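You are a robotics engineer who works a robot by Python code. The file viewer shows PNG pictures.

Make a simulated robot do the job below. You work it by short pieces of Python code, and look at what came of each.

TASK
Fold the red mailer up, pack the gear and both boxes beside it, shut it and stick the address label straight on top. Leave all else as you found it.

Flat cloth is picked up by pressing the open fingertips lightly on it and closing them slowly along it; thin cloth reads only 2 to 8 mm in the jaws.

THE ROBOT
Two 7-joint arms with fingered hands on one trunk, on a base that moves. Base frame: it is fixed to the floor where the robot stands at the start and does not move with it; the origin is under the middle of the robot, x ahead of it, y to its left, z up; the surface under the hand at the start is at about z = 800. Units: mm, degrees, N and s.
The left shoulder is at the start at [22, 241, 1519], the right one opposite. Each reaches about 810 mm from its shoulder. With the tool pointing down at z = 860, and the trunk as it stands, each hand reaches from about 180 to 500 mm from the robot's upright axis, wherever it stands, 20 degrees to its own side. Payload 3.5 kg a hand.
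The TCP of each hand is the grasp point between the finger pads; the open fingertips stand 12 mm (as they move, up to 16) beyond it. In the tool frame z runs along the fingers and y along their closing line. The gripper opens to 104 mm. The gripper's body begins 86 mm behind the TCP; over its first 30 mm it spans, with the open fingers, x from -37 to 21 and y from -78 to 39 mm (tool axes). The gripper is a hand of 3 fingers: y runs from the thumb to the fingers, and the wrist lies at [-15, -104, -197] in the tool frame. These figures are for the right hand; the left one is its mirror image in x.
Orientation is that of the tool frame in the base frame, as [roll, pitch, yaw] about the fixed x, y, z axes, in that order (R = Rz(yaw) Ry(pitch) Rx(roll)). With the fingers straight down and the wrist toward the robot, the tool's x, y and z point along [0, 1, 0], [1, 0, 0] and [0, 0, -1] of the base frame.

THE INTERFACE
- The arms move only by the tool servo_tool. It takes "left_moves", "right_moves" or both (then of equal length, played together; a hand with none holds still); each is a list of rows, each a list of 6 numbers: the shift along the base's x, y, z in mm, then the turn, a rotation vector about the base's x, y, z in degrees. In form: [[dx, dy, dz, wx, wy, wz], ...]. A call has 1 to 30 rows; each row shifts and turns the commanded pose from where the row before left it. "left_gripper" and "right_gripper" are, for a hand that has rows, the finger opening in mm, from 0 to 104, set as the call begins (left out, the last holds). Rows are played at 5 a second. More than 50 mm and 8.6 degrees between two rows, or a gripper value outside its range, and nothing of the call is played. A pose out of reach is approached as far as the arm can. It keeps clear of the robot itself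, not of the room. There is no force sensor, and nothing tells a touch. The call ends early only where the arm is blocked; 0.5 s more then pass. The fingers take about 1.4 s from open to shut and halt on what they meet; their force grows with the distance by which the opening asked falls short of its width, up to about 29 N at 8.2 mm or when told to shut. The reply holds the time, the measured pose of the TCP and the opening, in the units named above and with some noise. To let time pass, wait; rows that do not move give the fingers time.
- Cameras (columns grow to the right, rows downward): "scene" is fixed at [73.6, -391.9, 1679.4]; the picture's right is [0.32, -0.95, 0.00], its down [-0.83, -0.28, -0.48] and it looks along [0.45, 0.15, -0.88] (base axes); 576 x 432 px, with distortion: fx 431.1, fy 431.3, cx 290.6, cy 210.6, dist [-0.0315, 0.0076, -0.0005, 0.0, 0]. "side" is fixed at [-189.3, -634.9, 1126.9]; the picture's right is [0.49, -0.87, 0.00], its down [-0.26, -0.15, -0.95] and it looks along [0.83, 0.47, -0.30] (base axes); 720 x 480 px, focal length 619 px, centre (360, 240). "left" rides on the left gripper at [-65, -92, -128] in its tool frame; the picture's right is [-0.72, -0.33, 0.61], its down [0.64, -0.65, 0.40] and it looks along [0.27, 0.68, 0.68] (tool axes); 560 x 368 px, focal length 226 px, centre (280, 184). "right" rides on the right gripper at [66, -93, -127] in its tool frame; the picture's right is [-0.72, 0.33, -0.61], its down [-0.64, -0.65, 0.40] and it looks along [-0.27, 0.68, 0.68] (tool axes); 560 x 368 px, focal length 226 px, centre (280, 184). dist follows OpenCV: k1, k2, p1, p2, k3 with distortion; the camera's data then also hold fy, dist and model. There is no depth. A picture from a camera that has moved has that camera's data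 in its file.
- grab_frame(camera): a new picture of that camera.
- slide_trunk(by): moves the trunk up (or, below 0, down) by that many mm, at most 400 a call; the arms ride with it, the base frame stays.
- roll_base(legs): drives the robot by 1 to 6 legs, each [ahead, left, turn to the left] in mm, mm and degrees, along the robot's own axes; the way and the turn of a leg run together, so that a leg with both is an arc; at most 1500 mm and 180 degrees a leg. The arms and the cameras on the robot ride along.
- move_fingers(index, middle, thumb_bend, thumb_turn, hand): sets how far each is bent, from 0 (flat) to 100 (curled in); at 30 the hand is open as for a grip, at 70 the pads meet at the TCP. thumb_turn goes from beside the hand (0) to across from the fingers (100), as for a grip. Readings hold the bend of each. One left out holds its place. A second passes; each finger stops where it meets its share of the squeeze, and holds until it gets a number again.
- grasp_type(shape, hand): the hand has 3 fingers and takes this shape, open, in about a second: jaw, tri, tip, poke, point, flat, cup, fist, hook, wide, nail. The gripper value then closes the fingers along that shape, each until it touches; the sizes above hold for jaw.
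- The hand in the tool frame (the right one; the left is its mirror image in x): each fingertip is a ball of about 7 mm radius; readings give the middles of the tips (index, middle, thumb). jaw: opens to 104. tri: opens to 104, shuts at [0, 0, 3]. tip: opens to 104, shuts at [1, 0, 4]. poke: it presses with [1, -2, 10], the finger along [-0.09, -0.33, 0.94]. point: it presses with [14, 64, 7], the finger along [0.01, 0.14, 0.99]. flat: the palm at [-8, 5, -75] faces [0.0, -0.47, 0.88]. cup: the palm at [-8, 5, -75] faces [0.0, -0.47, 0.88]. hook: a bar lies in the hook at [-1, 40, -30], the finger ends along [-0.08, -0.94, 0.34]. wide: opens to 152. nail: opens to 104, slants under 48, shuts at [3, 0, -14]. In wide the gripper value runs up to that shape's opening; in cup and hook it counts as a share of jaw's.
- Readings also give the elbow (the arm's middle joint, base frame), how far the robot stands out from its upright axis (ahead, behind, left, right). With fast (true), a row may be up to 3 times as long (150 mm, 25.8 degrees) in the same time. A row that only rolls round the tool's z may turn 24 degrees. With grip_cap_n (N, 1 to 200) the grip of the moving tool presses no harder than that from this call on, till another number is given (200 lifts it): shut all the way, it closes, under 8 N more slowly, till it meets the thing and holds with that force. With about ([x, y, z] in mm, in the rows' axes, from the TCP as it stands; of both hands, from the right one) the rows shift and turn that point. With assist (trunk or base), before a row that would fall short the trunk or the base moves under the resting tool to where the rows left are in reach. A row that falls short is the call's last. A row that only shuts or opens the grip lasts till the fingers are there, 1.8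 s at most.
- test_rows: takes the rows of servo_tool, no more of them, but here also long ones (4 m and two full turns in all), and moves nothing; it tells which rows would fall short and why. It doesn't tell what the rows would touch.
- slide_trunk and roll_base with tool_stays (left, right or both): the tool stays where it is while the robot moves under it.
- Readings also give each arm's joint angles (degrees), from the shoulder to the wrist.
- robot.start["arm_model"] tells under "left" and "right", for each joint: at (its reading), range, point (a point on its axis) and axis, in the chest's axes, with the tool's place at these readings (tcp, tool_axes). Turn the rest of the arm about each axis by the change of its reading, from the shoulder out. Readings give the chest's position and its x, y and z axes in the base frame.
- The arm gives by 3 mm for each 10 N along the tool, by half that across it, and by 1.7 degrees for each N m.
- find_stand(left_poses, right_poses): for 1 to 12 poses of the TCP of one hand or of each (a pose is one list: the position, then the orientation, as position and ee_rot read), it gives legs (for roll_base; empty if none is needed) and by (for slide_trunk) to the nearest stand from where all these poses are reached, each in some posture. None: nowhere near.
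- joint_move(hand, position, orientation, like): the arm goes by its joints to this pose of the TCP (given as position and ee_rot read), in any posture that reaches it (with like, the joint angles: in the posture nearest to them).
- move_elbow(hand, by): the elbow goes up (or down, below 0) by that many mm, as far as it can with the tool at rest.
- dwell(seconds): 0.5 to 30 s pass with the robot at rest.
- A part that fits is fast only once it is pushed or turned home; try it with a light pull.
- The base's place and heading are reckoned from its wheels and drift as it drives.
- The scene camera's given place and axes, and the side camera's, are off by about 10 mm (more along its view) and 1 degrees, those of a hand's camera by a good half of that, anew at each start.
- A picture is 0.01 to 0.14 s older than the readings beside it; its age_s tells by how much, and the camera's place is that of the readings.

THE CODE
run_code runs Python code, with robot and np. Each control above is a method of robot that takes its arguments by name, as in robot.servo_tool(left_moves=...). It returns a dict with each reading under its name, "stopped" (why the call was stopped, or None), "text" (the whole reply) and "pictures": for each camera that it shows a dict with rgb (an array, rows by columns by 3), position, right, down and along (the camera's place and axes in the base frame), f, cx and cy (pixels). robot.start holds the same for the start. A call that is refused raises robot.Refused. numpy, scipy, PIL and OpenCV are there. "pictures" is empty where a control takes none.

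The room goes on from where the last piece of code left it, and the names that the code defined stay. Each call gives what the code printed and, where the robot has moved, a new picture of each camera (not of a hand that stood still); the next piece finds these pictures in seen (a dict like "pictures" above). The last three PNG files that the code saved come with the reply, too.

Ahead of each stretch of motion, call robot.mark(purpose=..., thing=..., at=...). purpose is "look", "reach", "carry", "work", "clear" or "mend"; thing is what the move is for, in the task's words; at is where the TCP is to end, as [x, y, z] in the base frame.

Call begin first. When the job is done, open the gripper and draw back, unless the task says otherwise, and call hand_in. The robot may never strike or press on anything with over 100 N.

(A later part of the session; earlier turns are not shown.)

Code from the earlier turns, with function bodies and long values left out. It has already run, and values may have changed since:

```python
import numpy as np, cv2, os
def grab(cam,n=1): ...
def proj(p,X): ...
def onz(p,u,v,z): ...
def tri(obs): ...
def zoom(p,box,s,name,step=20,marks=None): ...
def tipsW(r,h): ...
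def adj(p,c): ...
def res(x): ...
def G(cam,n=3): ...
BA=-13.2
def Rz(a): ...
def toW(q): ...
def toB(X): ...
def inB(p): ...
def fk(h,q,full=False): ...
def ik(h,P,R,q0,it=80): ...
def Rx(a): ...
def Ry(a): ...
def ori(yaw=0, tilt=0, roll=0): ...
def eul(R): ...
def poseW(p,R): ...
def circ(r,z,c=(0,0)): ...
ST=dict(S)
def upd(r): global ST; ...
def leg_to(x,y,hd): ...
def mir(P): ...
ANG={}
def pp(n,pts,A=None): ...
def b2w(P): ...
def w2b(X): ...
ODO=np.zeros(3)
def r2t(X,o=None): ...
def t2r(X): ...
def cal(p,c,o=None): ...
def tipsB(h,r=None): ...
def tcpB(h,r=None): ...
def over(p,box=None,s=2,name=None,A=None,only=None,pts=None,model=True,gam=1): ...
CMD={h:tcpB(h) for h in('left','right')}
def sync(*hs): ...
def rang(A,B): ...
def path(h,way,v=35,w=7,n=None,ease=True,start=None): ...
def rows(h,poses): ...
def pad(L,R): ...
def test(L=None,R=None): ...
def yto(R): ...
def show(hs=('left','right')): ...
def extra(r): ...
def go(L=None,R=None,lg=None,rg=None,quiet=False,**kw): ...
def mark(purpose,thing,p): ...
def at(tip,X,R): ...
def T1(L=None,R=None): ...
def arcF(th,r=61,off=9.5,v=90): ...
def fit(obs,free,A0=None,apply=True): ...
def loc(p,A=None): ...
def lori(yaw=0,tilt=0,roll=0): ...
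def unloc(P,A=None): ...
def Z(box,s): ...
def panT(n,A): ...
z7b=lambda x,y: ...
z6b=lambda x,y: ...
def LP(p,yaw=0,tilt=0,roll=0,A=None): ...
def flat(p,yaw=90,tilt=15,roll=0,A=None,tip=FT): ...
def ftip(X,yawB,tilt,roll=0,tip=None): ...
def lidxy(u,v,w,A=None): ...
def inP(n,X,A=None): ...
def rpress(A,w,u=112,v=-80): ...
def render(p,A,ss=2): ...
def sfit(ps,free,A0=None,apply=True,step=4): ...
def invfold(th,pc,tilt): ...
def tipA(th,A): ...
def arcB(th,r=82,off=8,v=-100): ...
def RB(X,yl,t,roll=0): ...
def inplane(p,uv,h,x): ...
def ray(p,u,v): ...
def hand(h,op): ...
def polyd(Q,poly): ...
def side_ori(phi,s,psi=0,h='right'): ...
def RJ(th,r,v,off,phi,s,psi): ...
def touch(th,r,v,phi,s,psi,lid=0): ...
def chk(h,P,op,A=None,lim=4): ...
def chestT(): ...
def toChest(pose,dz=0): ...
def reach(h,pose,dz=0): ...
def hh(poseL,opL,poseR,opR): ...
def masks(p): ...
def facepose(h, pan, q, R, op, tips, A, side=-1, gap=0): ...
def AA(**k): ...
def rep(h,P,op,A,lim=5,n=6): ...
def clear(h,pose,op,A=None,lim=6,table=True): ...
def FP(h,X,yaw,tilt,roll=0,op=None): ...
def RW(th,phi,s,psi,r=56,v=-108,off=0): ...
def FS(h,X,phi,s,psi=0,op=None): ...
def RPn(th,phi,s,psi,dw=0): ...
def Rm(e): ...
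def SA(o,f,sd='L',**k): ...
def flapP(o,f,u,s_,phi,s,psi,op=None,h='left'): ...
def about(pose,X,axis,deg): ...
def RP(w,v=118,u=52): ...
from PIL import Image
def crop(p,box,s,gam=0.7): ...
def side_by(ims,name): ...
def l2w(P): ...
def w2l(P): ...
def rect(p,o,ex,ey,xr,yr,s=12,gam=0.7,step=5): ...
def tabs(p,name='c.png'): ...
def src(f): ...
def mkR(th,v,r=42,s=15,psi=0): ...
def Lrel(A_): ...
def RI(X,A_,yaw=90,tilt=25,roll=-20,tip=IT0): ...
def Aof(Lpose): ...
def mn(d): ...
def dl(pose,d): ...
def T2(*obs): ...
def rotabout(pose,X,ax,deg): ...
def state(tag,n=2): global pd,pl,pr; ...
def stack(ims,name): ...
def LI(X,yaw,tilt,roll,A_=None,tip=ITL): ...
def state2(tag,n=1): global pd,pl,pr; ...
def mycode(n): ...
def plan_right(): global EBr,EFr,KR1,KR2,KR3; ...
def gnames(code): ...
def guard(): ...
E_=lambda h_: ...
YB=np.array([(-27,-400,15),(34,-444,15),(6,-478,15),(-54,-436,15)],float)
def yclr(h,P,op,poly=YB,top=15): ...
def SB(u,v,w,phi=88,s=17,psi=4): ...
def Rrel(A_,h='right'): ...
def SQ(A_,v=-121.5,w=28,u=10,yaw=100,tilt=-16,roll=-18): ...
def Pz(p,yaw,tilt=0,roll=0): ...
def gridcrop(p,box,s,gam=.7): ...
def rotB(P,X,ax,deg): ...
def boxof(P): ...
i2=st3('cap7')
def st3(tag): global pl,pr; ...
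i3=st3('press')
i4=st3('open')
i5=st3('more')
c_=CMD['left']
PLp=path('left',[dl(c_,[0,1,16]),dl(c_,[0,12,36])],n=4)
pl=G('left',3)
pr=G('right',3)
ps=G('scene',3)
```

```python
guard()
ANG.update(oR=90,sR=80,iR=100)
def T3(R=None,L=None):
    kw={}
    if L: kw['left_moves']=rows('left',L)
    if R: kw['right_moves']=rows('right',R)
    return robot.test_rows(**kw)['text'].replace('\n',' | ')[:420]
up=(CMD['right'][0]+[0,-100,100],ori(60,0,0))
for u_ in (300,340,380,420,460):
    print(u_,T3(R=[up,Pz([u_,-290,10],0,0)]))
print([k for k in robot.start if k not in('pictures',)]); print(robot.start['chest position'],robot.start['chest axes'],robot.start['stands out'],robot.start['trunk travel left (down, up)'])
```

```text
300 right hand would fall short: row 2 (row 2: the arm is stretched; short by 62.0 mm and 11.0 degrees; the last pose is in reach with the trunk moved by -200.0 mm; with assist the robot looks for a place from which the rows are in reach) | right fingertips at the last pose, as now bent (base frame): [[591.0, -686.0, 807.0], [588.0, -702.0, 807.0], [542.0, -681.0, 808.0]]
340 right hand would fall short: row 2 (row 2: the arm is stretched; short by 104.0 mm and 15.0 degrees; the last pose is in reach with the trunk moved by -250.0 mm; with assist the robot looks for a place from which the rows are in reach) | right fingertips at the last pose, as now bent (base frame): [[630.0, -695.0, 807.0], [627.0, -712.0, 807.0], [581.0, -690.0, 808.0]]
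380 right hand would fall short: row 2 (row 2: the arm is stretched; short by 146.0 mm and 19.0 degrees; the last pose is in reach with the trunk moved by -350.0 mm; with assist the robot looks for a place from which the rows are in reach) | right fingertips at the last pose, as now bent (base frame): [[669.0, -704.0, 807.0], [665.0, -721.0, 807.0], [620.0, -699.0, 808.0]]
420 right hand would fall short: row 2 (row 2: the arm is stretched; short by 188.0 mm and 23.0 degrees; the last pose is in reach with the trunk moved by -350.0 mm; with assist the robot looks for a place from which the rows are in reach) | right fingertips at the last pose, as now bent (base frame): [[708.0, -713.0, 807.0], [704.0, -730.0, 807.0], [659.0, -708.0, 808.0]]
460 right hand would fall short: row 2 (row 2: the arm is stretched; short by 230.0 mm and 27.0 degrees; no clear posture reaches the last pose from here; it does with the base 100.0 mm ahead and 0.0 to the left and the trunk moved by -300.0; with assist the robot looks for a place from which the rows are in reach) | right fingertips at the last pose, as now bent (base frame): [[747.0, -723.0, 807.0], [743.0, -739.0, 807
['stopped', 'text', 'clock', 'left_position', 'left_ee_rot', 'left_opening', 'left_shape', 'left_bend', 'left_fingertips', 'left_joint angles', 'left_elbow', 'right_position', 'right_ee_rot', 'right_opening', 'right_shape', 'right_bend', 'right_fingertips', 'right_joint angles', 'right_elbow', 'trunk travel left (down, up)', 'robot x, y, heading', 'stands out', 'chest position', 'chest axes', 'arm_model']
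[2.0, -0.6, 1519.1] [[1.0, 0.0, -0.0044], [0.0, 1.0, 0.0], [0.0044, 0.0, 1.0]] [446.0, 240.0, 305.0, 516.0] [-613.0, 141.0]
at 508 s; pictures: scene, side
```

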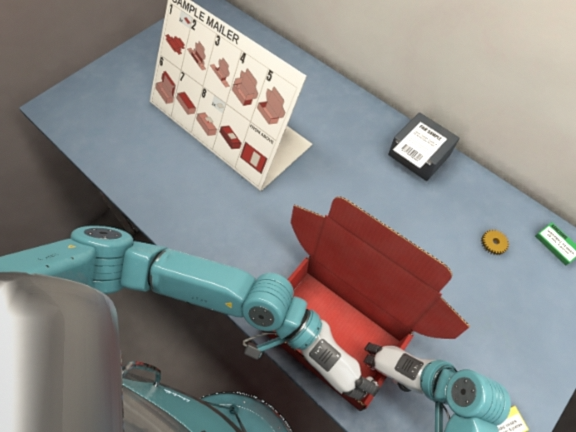

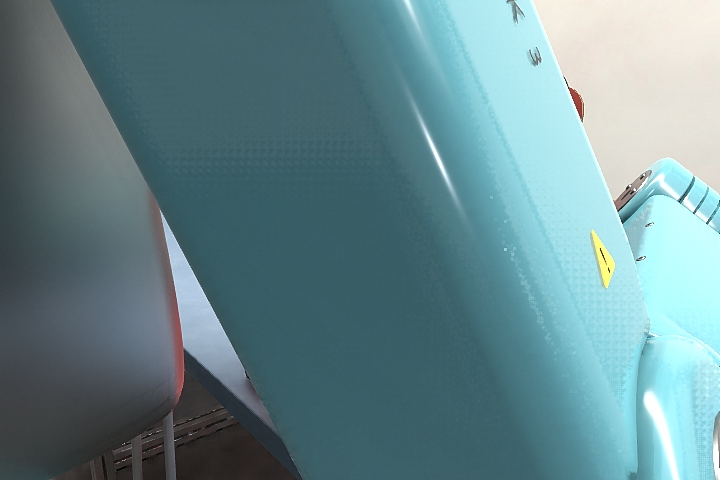

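```python
guard()
YC=YB.mean(0); e1=(YB[1]-YB[0]+YB[2]-YB[3]); yY=np.degrees(np.arctan2(e1[1],e1[0]))+90; print(YC,yY)
c_=CMD['right']
HOVY=Pz([YC[0],YC[1],62],yY)
WR=[dl(c_,[0,0,45]),(loc([4,-140,108]),lori(88,0,-2)),Pz([-40,-320,118],70),HOVY]
PR=path('right',WR,v=30,w=8)
PARK=LP([-85,70,175],-80,15,5)
PL=path('left',[dl(CMD['left'],[-6,50,25]),PARK],v=24,w=6)
for i,(a_,b_) in enumerate(zip(*pad(PL,PR))): print(i,unloc(b_[0]).round(0),hh(a_,10,b_,72)[1],list(clear('right',b_,min(72,34+15*(i+1)),lim=8).items())[:3],list(clear('left',a_,10,lim=8).items())[:2])
t=T1(L=PL,R=PR); print(t)
```

```text
[ -10.25 -439.5    15.  ] 54.59692441814672
0 [   7. -125.   44.] 21.8 [] []
1 [   7. -125.   65.] 27.4 [] []
2 [   5. -129.   90.] 37.8 [] []
3 [   4. -142.  109.] 60.1 [] []
4 [   8. -164.  113.] 101.0 [] []
5 [  14. -195.  116.] 153.5 [] []
6 [  22. -227.  118.] 206.6 [] []
7 [  29. -255.  117.] 252.9 [] []
8 [  37. -279.  110.] 294.8 [] []
9 [  44. -302.   99.] 321.4 [] []
10 [  52. -322.   87.] 345.9 [] []
11 [  59. -339.   74.] 367.7 [] []
12 [  65. -353.   62.] 386.1 [] []
every row is in reach
at 508 s; pictures: scene, side
```

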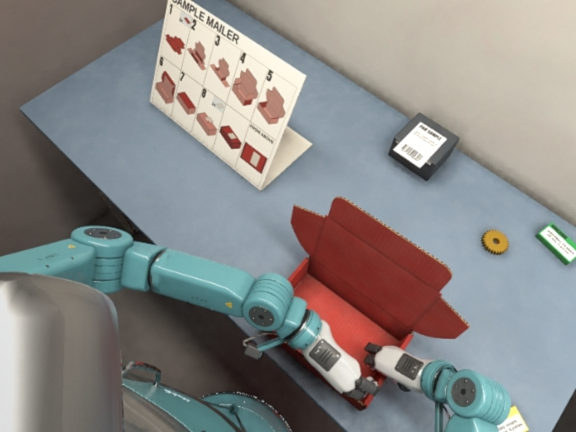

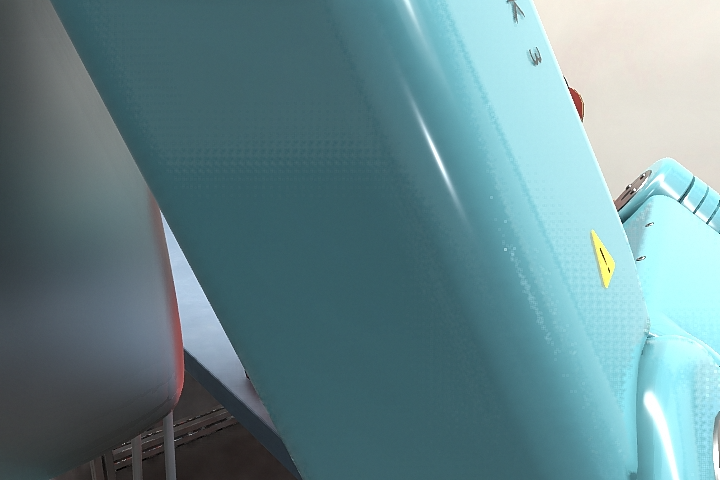

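```python
prA=G('right',2); plA=G('left',2)
mark('reach','yellow box',HOVY[0]); go(L=PL,R=PR,rg=72)
pl=G('left',3); pr=G('right',3); ps=G('scene',3); pd=G('side',3)
sfit([ps,pd],['du','dv','yaw','B'],step=2)
over(pr,None,2,'a.png',gam=.8,pts=YB); over(pl,None,2,'b.png',gam=.7); over(ps,(200,180,576,432),3,'c.png',gam=.8,pts=YB,model=False)
```

```text
left tcp [-119.57   -5.65  177.4 ] ytr [-85.09  15.05   4.97] err [ 2.26 -1.1   2.4 ] 0.06 open 9.0 q [34.2, 37.0, -57.3, 130.1, -124.2, 56.7, 164.2]
   tips [[-123.7, -18.6, 176.6], [-106.4, -17.6, 177.4], [-120.5, 6.6, 170.8]] tool [[-5.6, 11.9, 3.6], [11.8, 12.6, 4.4], [-0.2, -13.6, 3.2]] [66.0, 66.0, 66.0, 100.0]
right tcp [  -9.84 -438.02   63.5 ] ytr [54.6  0.2  0.1] err [0.41 1.48 1.5 ] 0.22 open 68.6 q [10.4, 38.1, 13.1, 79.7, 70.3, -83.3, -71.1]
   tips [[10.8, -399.3, 60.1], [24.0, -408.3, 59.8], [-34.4, -472.4, 60.6]] tool [[5.6, 43.5, 3.6], [-10.4, 43.8, 3.8], [0.1, -42.3, 2.8]] [42.0, 42.0, 45.0, 100.0]
chest [-399.37   -9.14  485.2 ] pitch 4.0 t 511.5
{'du': -42.1, 'dv': -83.7, 'yaw': -5.0, 'B': 85.3} cost 1110 -> 770
at 512 s; pictures: scene, right, left, side, a.png, b.png, c.png
```

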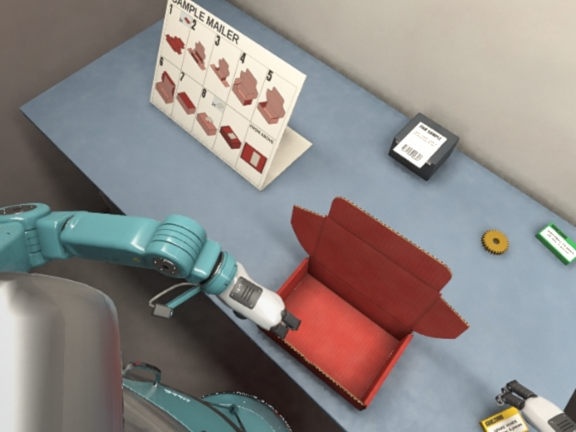

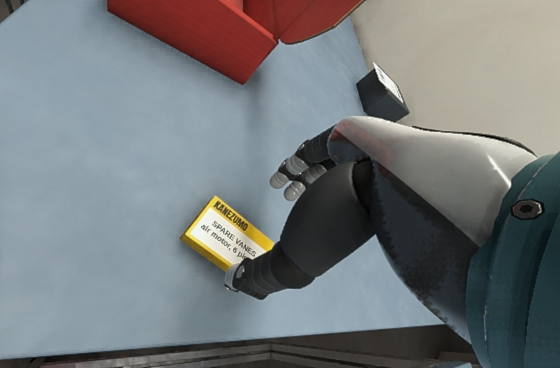

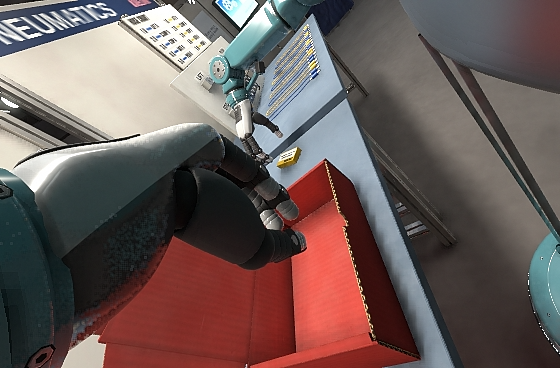

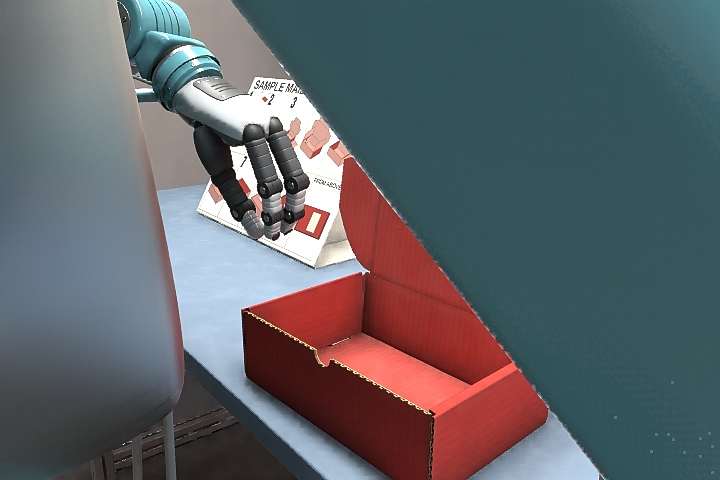

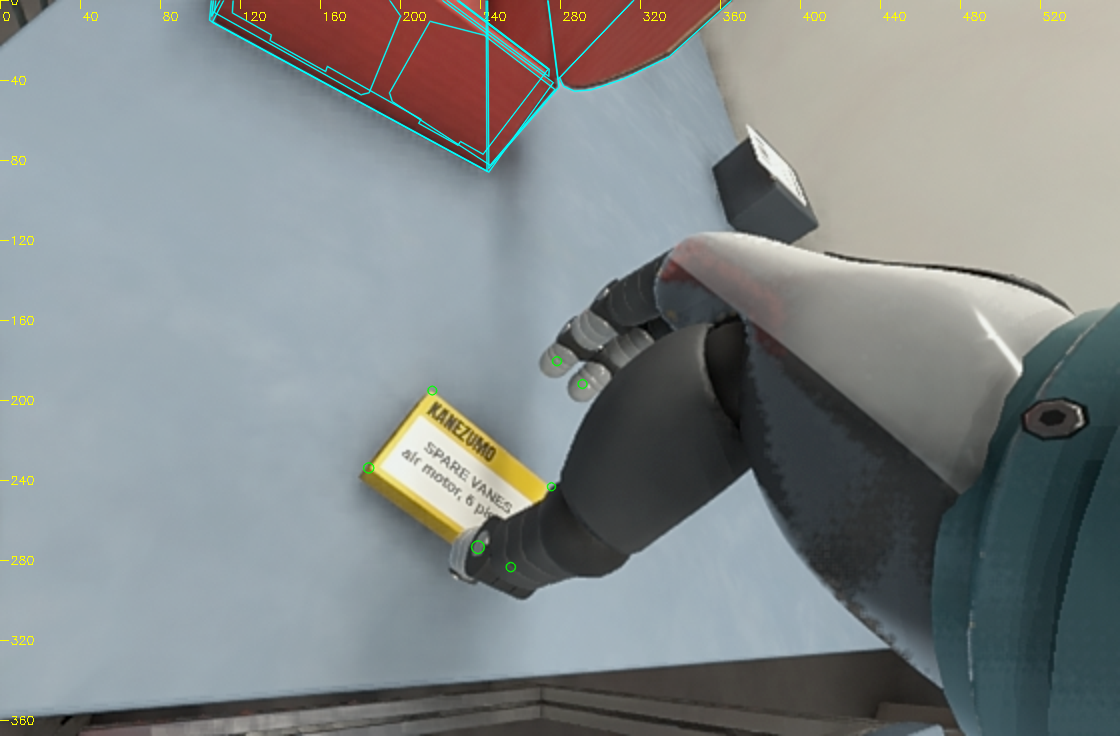

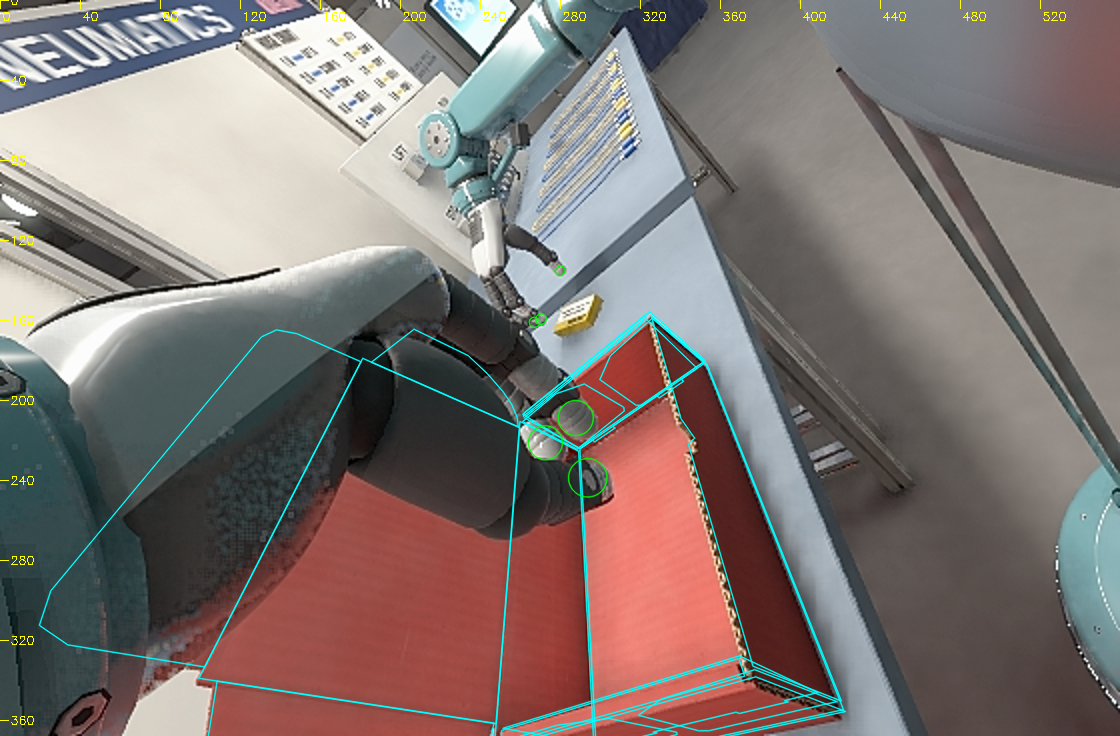

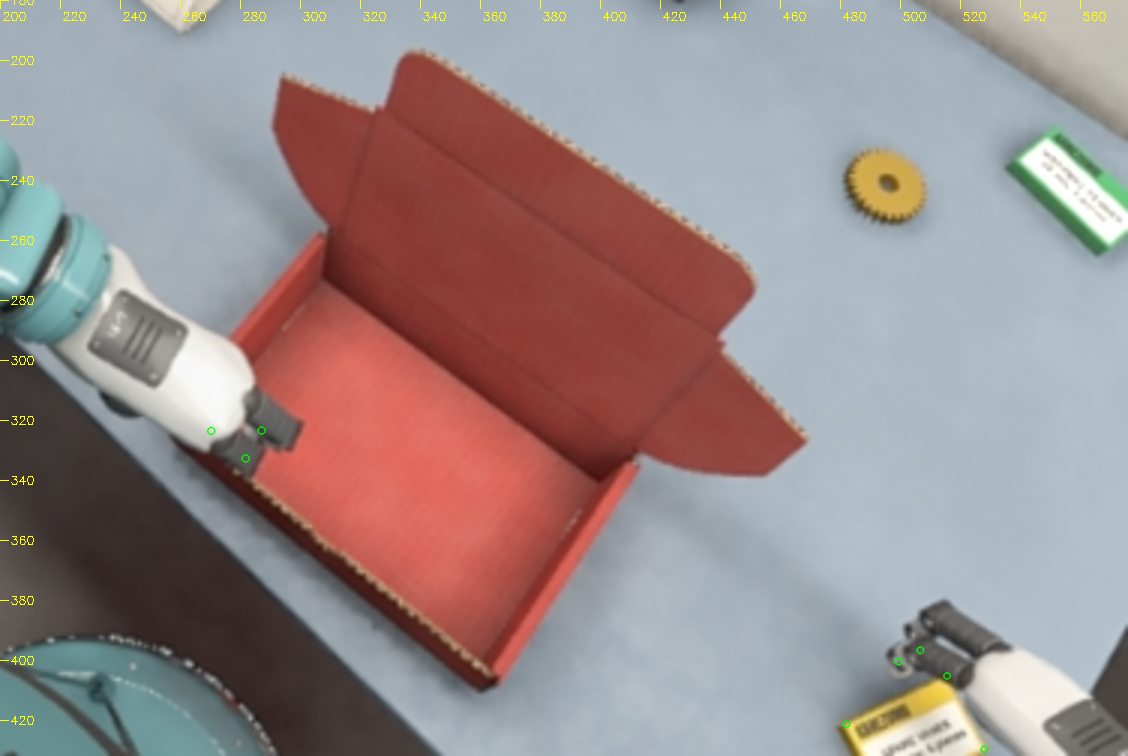

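```python
guard()
GY=Pz([YC[0]-.5,YC[1]-1.5,10.2],yY)
PR=path('right',[GY],n=5)
mark('reach','yellow box',GY[0]); go(R=PR,quiet=True)
go(R=[GY],rg=0,grip_cap_n=14)
pr=G('right',2); over(pr,(140,120,380,340),4,'a.png',gam=.8,pts=YB)
for v_ in(-55,-58,-62):
    print(v_,clear('right',LP([-5,v_,14],90,0,0),58,lim=12))
```

```text
right tcp [ -10.15 -441.07    9.8 ] ytr [54.6  0.1 -0.1] err [ 0.6  -0.07 -0.4 ] 0.14 open 50.4 q [11.9, 35.4, 10.6, 69.7, 69.0, -77.9, -79.3]
   tips [[2.2, -412.4, 6.2], [17.2, -421.5, 5.5], [-28.1, -468.2, 6.3]] tool [[6.5, 30.5, 3.6], [-11.0, 31.8, 4.4], [-1.1, -32.5, 3.4]] [53.0, 51.0, 50.0, 100.0]
chest [-399.49   -9.06  485.2 ] pitch 4.0 t 513.9
-55 {'iT-base': 1.7, 'mT-base': 1.7, 'tT-base': 2.7, 'iT-table': 4.3, 'mT-table': 4.3, 'tT-table': 5.3, 't-iR': 7.2, 't-sR': 7.6, 'i-base': 7.9, 'm-base': 7.9, 't-base': 8.1, 'i-table': 10.5, 'm-table': 10.5, 't-table': 10.7}
-58 {'iT-base': 1.7, 'mT-base': 1.7, 'tT-base': 2.7, 't-iR': 4.2, 'iT-table': 4.3, 'mT-table': 4.3, 't-sR': 4.7, 'tT-table': 5.3, 'i-base': 7.9, 'm-base': 7.9, 't-base': 8.1, 't-eFR': 10.1, 'i-table': 10.5, 'm-table': 10.5, 't-table': 10.7, 't-oR': 11.0}
-62 {'t-iR': 0.2, 't-sR': 0.7, 'iT-base': 1.7, 'mT-base': 1.7, 'tT-base': 2.7, 'iT-table': 4.3, 'mT-table': 4.3, 'tT-table': 5.3, 't-eFR': 6.2, 't-oR': 7.0, 'i-base': 7.9, 'm-base': 7.9, 't-base': 8.1, 'i-table': 10.5, 'm-table': 10.5, 't-table': 10.7, 't-eBR': 11.7}
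at 514 s; pictures: scene, right, side, a.png
```

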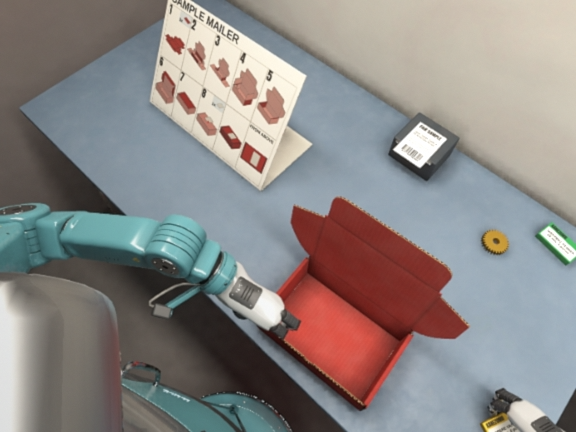

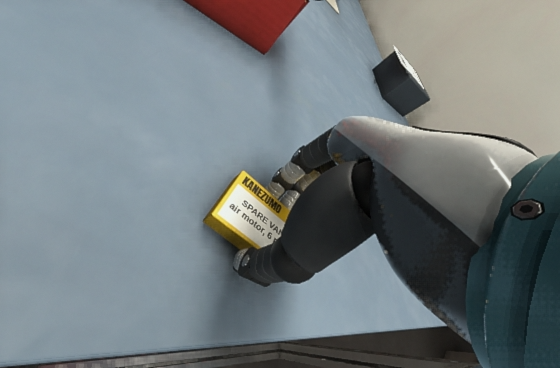

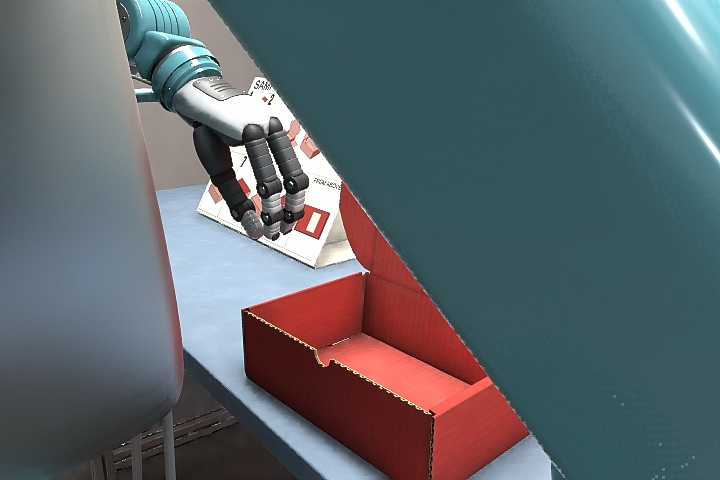

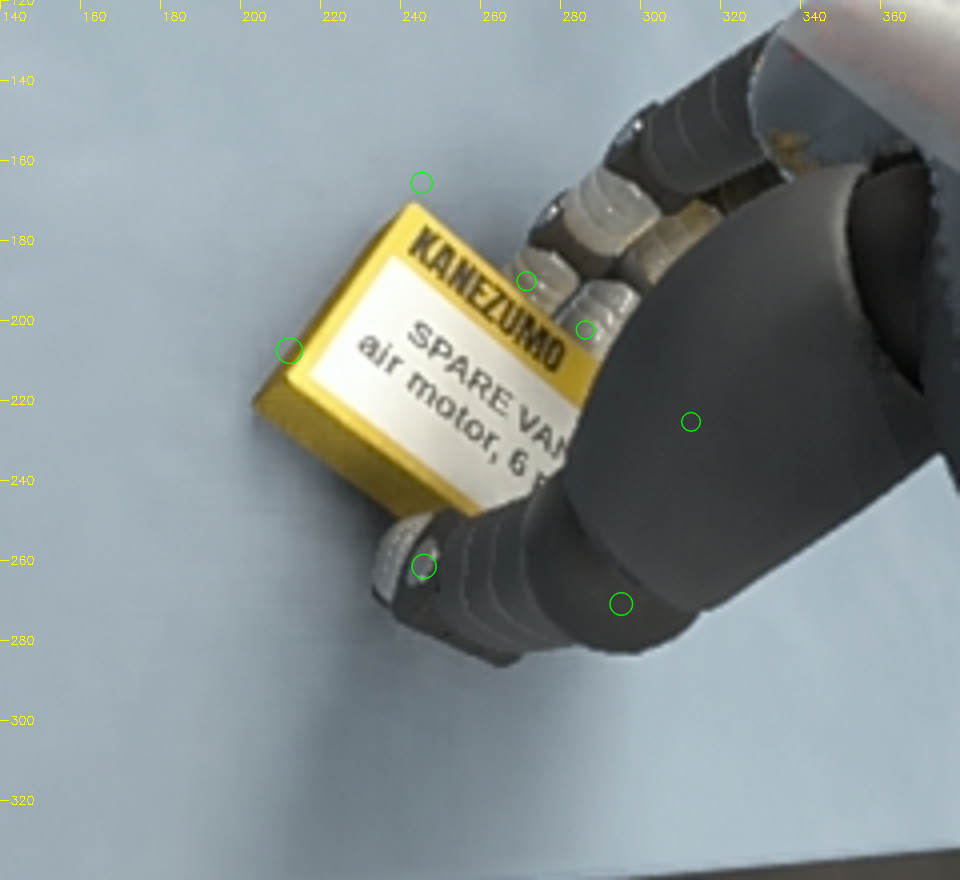

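```python
guard()
PLACE=LP([-2,-54,12.3],90,0,0)
WR=[(GY[0]+[-2,4,30],GY[1]),LP([22,-270,100],70,0,0),LP([2,-160,122],84,0,0),LP([-2,-70,108],90,0,0),LP([-2,-54,60],90,0,0),PLACE]
PR=path('right',WR,v=30,w=8)
for i,p_ in enumerate(PR): print(i,unloc(p_[0]).round(0),hh(tcpB('left'),10,p_,50)[1],list(clear('right',p_,50,lim=10).items())[:2])
t=T1(R=PR); print(t)
if 'every row' in t and 40<ST['right_opening']<56:
    mark('carry','yellow box',PLACE[0]); go(R=PR)
    pr=G('right',2); ps=G('scene',2); over(pr,None,1.8,'a.png',gam=.7)
    print(unloc(tipsB('right')).round(1))
```

```text
0 [  61. -352.   28.] 391.0 []
1 [  59. -348.   45.] 383.4 []
2 [  53. -338.   60.] 368.9 []
3 [  43. -320.   75.] 346.2 []
4 [  32. -297.   89.] 318.4 []
5 [  23. -272.   99.] 290.3 []
6 [  17. -248.  107.] 263.3 []
7 [  11. -220.  114.] 233.8 []
8 [   6. -190.  120.] 203.5 []
9 [   2. -161.  122.] 174.5 []
10 [   0. -130.  121.] 144.9 []
11 [ -1. -98. 116.] 116.4 []
12 [ -2. -75. 110.] 96.5 []
13 [ -2. -62.  97.] 87.8 []
14 [ -2. -55.  71.] 87.2 []
15 [ -2. -54.  49.] 94.3 []
16 [ -2. -54.  30.] 104.2 []
17 [ -2. -54.  12.] 114.8 [('iT-base', -0.1), ('mT-base', -0.1)]
every row is in reach
right tcp [ -49.63 -136.54   14.  ] ytr [85.1  0.2 -0.1] err [-0.85  0.81  1.7 ] 0.24 open 39.7 q [12.5, 18.7, -20.0, 95.8, 53.9, -80.3, -64.4]
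   tips [[-53.2, -112.2, 10.9], [-36.6, -112.4, 11.5], [-51.5, -166.8, 11.1]] tool [[5.6, 23.9, 3.2], [-10.9, 25.2, 2.6], [-0.7, -30.3, 2.8]] [57.0, 57.0, 55.0, 100.0]
chest [-399.78   -9.13  485.3 ] pitch 4.0 t 518.2
[[ -8.5 -29.4  10.9]
 [  7.9 -28.   11.5]
 [ -2.2 -83.6  11.1]]
at 518 s; pictures: scene, right, side, a.png
```

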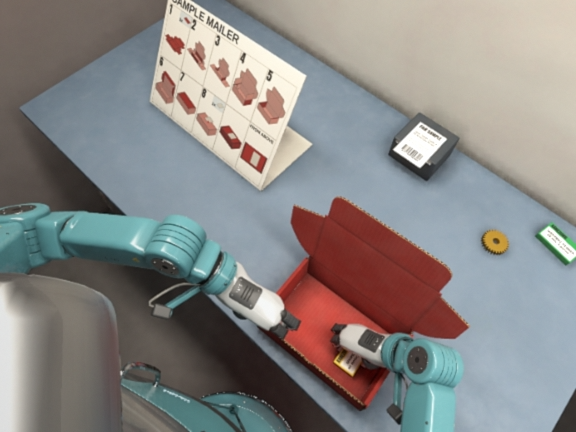

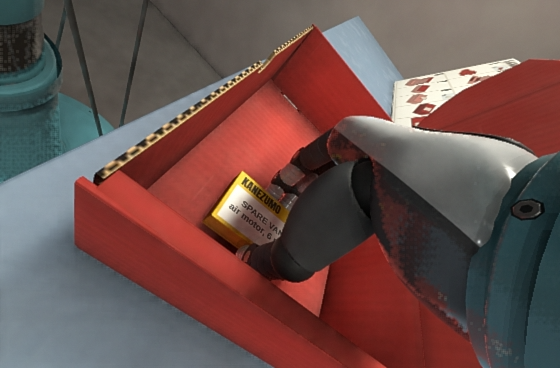

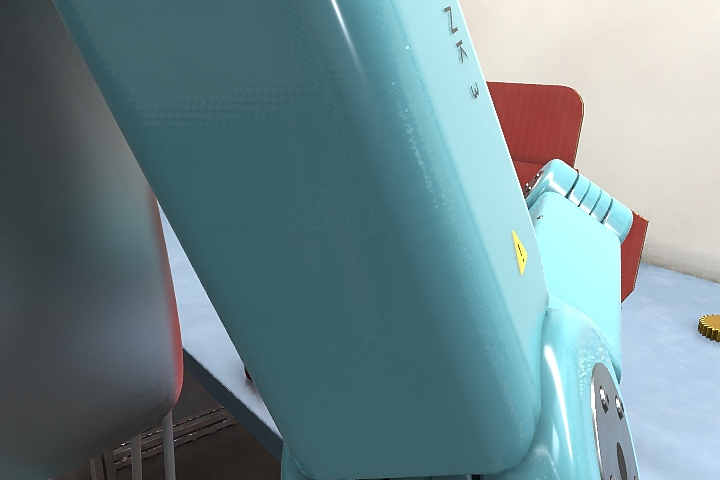

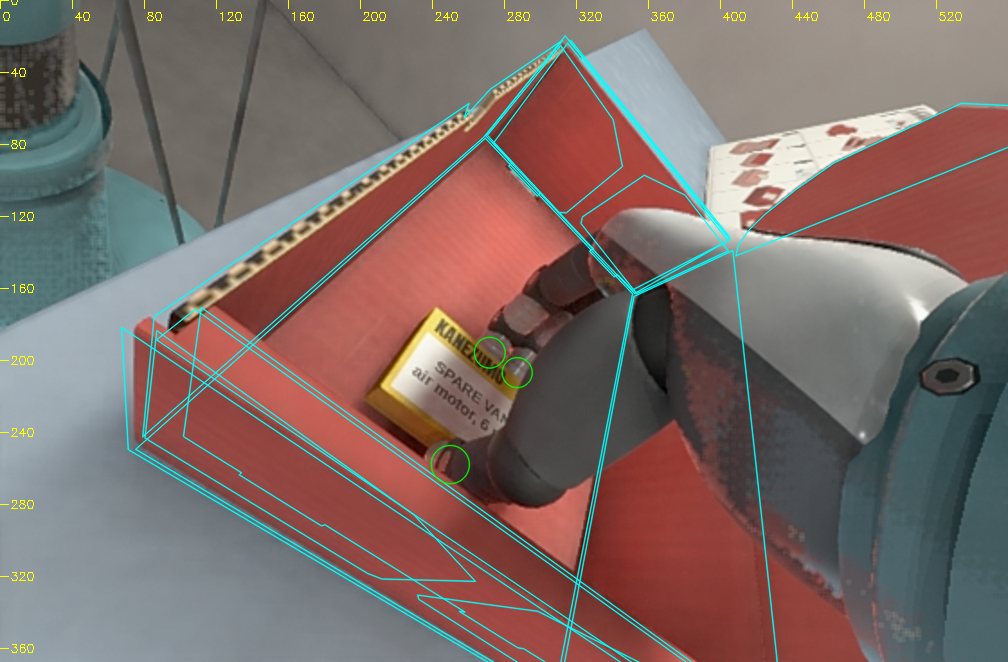

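```python
guard()
pl=G('left',3); pr=G('right',3); pd=G('side',2)
side_by([Image.fromarray(over(pl,(380,0,560,368),2.6,gam=.6,model=False)),Image.fromarray(over(pr,(0,0,180,190),3.4,gam=.6,model=False))],'a.png')
side_by([Image.fromarray(over(prA,(0,0,190,160),3,gam=.6,model=False)),Image.fromarray(over(pd,(60,330,220,480),3.2,gam=.6,model=False))],'b.png')
```

```text
at 518 s; pictures: a.png, b.png
```

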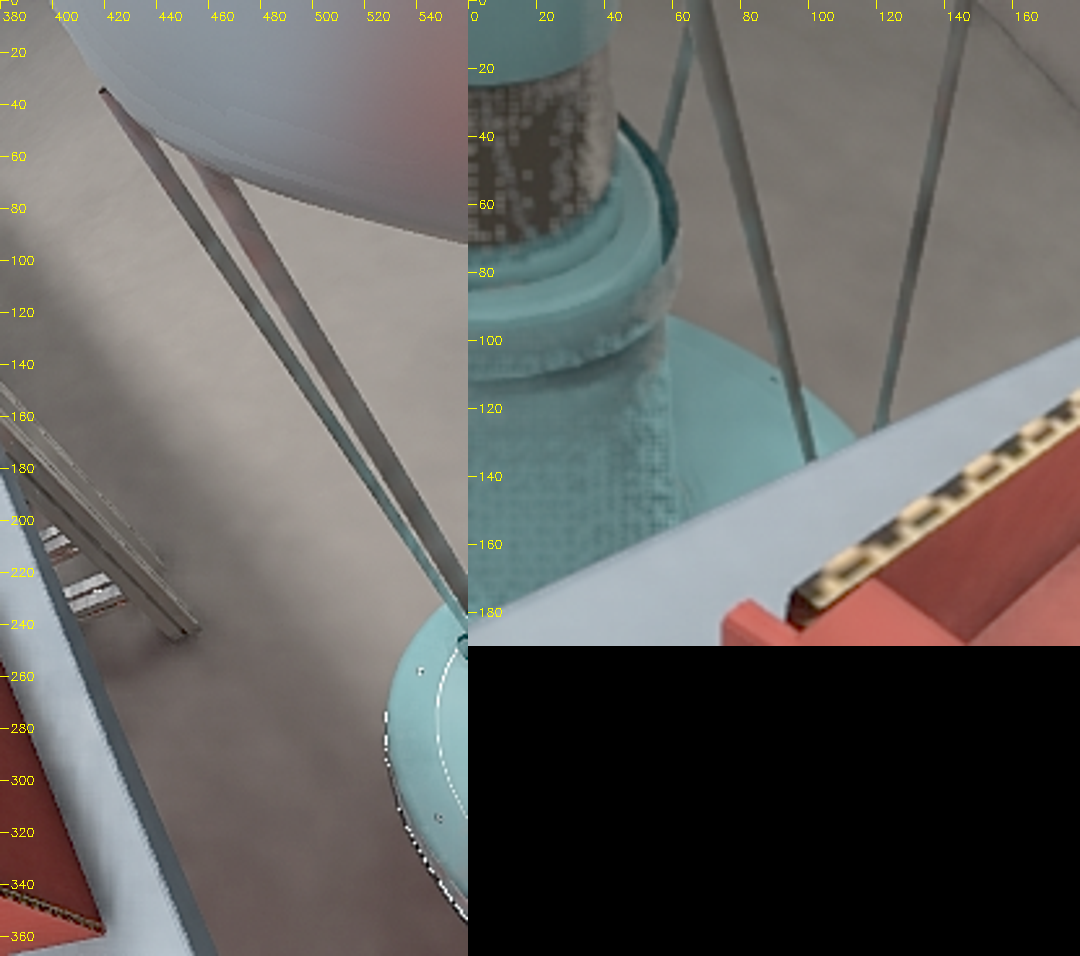

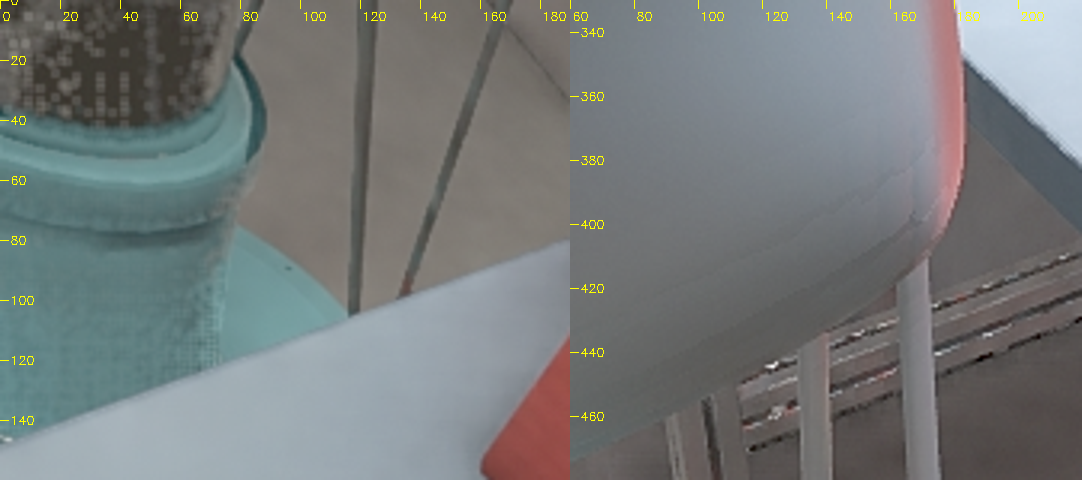

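```python
guard()
AX=w2b([-73.4,-245.5,801])[:2]
def plane(p,a,b):
    n=np.cross(ray(p,*a),ray(p,*b)); n/=np.linalg.norm(n); return n,n@p['position']
def line_at(pls,w):
    A_=np.array([n[:2] for n,d in pls]); b_=np.array([d-n[2]*(801+w) for n,d in pls]); x,res,*_=np.linalg.lstsq(A_,b_,rcond=None)
    q=w2b([*x,801+w])[:2]-AX; return q.round(0),round(np.linalg.norm(q)),np.round(A_@x-b_,1)
P_=[plane(pr,(70,0),(101,135)),plane(prA,(122,0),(118,104))]; Q_=[plane(pr,(145,0),(121,125)),plane(prA,(168,0),(134,98))]
A1_=plane(pl,(419,35),(558,243)); B1_=plane(pl,(455,60),(560,232)); S1=plane(pd,(167,412),(170.5,480)); S2=plane(pd,(136,437),(137,480))
for nm,pls in [('P',P_),('Q',Q_),('A-S1',[A1_,S1]),('A-S2',[A1_,S2]),('B-S1',[B1_,S1]),('B-S2',[B1_,S2]),('P-S1',P_+[S1]),('P-S2',P_+[S2]),('Q-S1',Q_+[S1]),('Q-S2',Q_+[S2])]:
    print(nm,[line_at(pls,w) for w in(100,0,-300,-600)])
# torso outline rays: nearest approach to the axis
for p_,uvs in ((pl,[(403,2),(412,25),(430,47),(470,68),(520,85),(558,93)]),(pd,[(183,370),(178,400),(165,416),(120,445),(62,470),(160,200),(135,100),(123,20)])):
    for uv in uvs:
        o=w2b(p_['position']); d=w2b(p_['position']+ray(p_,*uv))-o; t_=((AX-o[:2])@d[:2])/(d[:2]@d[:2]); X_=o+d*t_
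        print(uv,(X_[:2]-AX).round(0),round(np.linalg.norm(X_[:2]-AX)),'w',round(X_[2]))
```

```text
P [(array([130., -42.]), 137, array([0., 0.])), (array([137., -26.]), 139, array([0., 0.])), (array([156.,  23.]), 158, array([0., 0.])), (array([175.,  73.]), 190, array([0., 0.]))]
Q [(array([117., 121.]), 168, array([0., 0.])), (array([123., 114.]), 168, array([0., 0.])), (array([142.,  94.]), 170, array([0., 0.])), (array([161.,  74.]), 177, array([0., 0.]))]
A-S1 [(array([ 133., -108.]), 171, array([-0.,  0.])), (array([ 127., -110.]), 168, array([-0.,  0.])), (array([ 110., -114.]), 159, array([-0.,  0.])), (array([  94., -118.]), 151, array([-0.,  0.]))]
A-S2 [(array([169.,   0.]), 169, array([0., 0.])), (array([171.,  20.]), 172, array([-0.,  0.])), (array([176.,  79.]), 192, array([ 0., -0.])), (array([180., 137.]), 227, array([0., 0.]))]
B-S1 [(array([  94., -176.]), 199, array([-0.,  0.])), (array([  89., -176.]), 197, array([-0.,  0.])), (array([  75., -176.]), 191, array([-0.,  0.])), (array([  61., -176.]), 186, array([-0.,  0.]))]
B-S2 [(array([146., -43.]), 153, array([ 0., -0.])), (array([153., -14.]), 154, array([ 0., -0.])), (array([174.,  76.]), 190, array([-0., -0.])), (array([195., 165.]), 255, array([ 0., -0.]))]
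P-S1 [(array([154., -69.]), 169, array([ 3.2, -3.4,  0.6])), (array([160., -51.]), 168, array([ 3.1, -3.3,  0.6])), (array([176.,   1.]), 176, array([ 2.6, -2.8,  0.5])), (array([192.,  54.]), 199, array([ 2.2, -2.3,  0.4]))]
P-S2 [(array([140., -54.]), 150, array([ 1.4, -1.4,  0.3])), (array([143., -33.]), 147, array([ 0.8, -0.9,  0.2])), (array([150.,  30.]), 153, array([-0.8,  0.8, -0.2])), (array([157.,  93.]), 182, array([-2.4,  2.6, -0.5]))]
Q-S1 [(array([186., -13.]), 187, array([ 6.5, -6.9,  0.7])), (array([186.,  -6.]), 186, array([ 5.8, -6.2,  0.6])), (array([183.,  14.]), 184, array([ 3.9, -4.1,  0.4])), (array([181.,  35.]), 184, array([ 1.9, -2. ,  0.2]))]
Q-S2 [(array([174.,  10.]), 175, array([ 5.4, -5.7,  0.6])), (array([171.,  21.]), 173, array([ 4.5, -4.8,  0.5])), (array([163.,  54.]), 171, array([ 1.9, -2. ,  0.2])), (array([154.,  88.]), 177, array([-0.7,  0.7, -0.1]))]
(403, 2) [153. -57.] 163 w 210
(412, 25) [155. -56.] 165 w 195
(430, 47) [152. -57.] 163 w 173
(470, 68) [135. -62.] 149 w 132
(520, 85) [110. -65.] 127 w 84
(558, 93) [ 89. -63.] 109 w 52
(183, 370) [157. -91.] 181 w 130
(178, 400) [154. -87.] 176 w 107
(165, 416) [148. -79.] 167 w 94
(120, 445) [126. -55.] 138 w 72
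(62, 470) [ 96. -31.] 101 w 57
(160, 200) [154. -87.] 177 w 241
(135, 100) [149. -80.] 169 w 298
(123, 20) [147. -78.] 167 w 341
at 518 s; pictures: none, as the robot has not moved
```

```python
guard()
print(src(sync)); print(src(cal)); print(src(tcpB)); print(src(adj)); print(src(grab)); print(src(fk)); print(src(ik))
```

```text
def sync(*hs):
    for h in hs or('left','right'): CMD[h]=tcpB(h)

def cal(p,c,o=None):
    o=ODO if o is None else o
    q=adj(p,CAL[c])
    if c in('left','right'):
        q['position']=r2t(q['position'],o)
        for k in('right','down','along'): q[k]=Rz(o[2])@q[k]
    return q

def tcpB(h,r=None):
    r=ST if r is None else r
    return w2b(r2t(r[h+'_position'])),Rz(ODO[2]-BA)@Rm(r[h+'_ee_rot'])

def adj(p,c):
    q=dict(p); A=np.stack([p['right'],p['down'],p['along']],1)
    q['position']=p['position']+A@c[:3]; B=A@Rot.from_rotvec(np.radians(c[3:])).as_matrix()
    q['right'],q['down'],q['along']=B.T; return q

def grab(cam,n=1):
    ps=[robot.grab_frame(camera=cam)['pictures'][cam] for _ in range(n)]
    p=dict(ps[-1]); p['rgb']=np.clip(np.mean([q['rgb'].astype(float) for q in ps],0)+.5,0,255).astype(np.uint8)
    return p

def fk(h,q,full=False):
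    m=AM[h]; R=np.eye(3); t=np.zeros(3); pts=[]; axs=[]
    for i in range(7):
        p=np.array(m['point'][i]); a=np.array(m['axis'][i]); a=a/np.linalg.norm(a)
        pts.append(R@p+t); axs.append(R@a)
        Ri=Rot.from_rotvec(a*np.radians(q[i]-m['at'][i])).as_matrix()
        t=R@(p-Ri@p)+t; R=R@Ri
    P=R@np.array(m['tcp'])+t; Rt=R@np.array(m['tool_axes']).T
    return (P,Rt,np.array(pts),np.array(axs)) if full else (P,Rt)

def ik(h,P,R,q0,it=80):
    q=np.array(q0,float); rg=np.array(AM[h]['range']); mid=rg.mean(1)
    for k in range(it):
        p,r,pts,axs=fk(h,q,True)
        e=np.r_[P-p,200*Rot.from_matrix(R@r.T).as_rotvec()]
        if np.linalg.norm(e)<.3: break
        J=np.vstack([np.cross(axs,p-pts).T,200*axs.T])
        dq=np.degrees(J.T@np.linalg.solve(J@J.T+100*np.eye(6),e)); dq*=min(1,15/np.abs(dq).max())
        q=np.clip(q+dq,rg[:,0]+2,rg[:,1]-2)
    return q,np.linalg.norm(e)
at 518 s; pictures: none, as the robot has not moved
```

```python
guard()
ANG.update(dv=-82.5)
def standB():
    x,y,h=ST['robot x, y, heading']; return w2b(r2t([x,y,801]))[:2], h+ODO[2]-BA
def legB(axB,hdB):
    X=t2r(b2w([*axB,0])); return leg_to(X[0],X[1],hdB+BA-ODO[2])
def ride(P,leg,s):
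    ax0,h0=standB(); th=np.radians(leg[2])*s; d=np.array(leg[:2])*s
    V=np.array([[np.sin(th),-(1-np.cos(th))],[1-np.cos(th),np.sin(th)]])/th if abs(th)>1e-6 else np.eye(2)
    ax1=ax0+Rz(h0)[:2,:2]@V@d; Q=Rz(np.degrees(th))
    return (np.r_[ax1,0]+Q@(P[0]-np.r_[ax0,0]),Q@P[1]),ax1
leg=legB([-412,-359],55.5); print(standB(),leg)
OUT=Pz([-175,-410,125],25,5,0)
for s in (0,.25,.5,.75,1):
    P_,ax1=ride(OUT,leg,s); Q_,_=ride(CMD['left'],leg,s)
    print(s,ax1.round(0),'edge',round((-146.5+.167*ax1[1]-ax1[0])/1.014),'R',P_[0].round(0),list(clear('right',P_,54,lim=90,table=False).items())[:1],'L',Q_[0].round(0),list(clear('left',Q_,10,lim=90,table=False).items())[:1])
c_=CMD['right']
WR=[dl(c_,[0,0,50]),LP([-10,-75,112],88,0,0),LP([-50,-190,128],65,2,0),OUT]
PR=path('right',WR,v=32,w=8)
for i,p_ in enumerate(PR): print(i,unloc(p_[0]).round(0),hh(tcpB('left'),10,p_,54)[1],list(clear('right',p_,54,lim=10).items())[:2])
print(T1(R=PR))
```

```text
(array([-424.22,   -6.95]), np.float64(0.5999999999999996)) [-160.84446285792805, -328.87715960665196, 54.9]
0 [-424.   -7.] edge 273 R [-175. -410.  125.] [] L [-122.   -5.  175.] [('tT-F', 85.2)]
0.25 [-453.  -93.] edge 287 R [-116. -426.  125.] [] L [-160.  -19.  175.] []
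0.5 [-461. -184.] edge 280 R [ -54. -427.  125.] [] L [-194.  -43.  175.] []
0.75 [-447. -275.] edge 251 R [   6. -414.  125.] [] L [-221.  -74.  175.] []
1 [-412. -359.] edge 203 R [  61. -387.  125.] [('i-dR', 65.7)] L [-240. -110.  175.] []
0 [ -2. -55.  31.] 103.6 [('t-iR', 9.8)]
1 [ -2. -55.  52.] 93.2 []
2 [ -3. -57.  76.] 86.3 []
3 [ -7. -67. 103.] 87.5 []
4 [-13. -82. 115.] 96.4 []
5 [ -21. -107.  121.] 115.1 []
6 [ -32. -138.  125.] 141.6 []
7 [ -43. -171.  128.] 172.0 []
8 [ -54. -200.  128.] 200.4 []
9 [ -64. -228.  128.] 227.6 []
10 [ -73. -254.  128.] 254.3 []
11 [ -82. -279.  127.] 279.9 []
12 [ -90. -301.  127.] 303.6 []
13 [ -98. -321.  126.] 325.1 []
14 [-104. -338.  125.] 343.8 []
every row is in reach
at 518 s; pictures: scene, side
```

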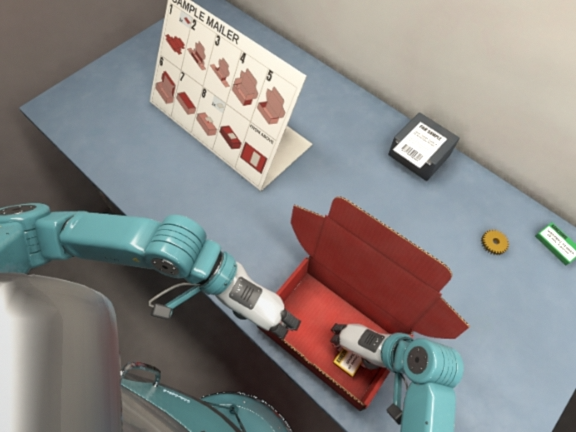

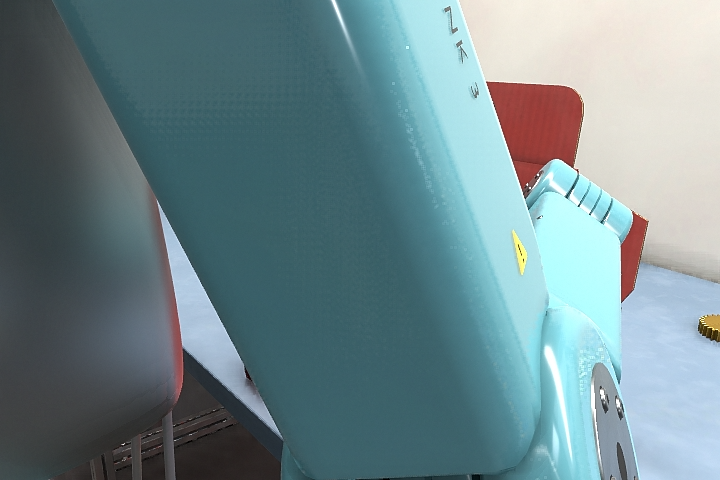

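```python
guard()
pl=G('left',4)
over(pl,(340,110,500,270),6,'a.png',gam=.6,model=False)
for uv in [(448,246),(457,243),(443,218),(368,96),(428,232),(405,240),(410,215)]:
    q=w2b(onz(pl,*uv,0)); print(uv,q.round(0),'in from edge',round((q[0]+146.5-.167*q[1])/1.014),'to new axis',round(np.hypot(q[0]+412,q[1]+359)))
for uv in [(528,280),(535,320),(545,240)]:
    print('base rim',[round(np.linalg.norm(w2b(onz(pl,*uv,z_))[:2]-AX)) for z_ in (0,50,100,150,200)])
```

```text
(448, 246) [-138. -441. -801.] in from edge 81 to new axis 286
(457, 243) [-172. -435. -801.] in from edge 47 to new axis 252
(443, 218) [-196. -560. -801.] in from edge 44 to new axis 296
(368, 96) [ -407. -1914.  -801.] in from edge 58 to new axis 1555
(428, 232) [-109. -538. -801.] in from edge 125 to new axis 352
(405, 240) [  -4. -560. -801.] in from edge 232 to new axis 454
(410, 215) [ -91. -663. -801.] in from edge 164 to new axis 442
base rim [278, 267, 256, 246, 237]
base rim [261, 255, 250, 245, 240]
base rim [310, 292, 274, 257, 240]
at 518 s; pictures: a.png
```

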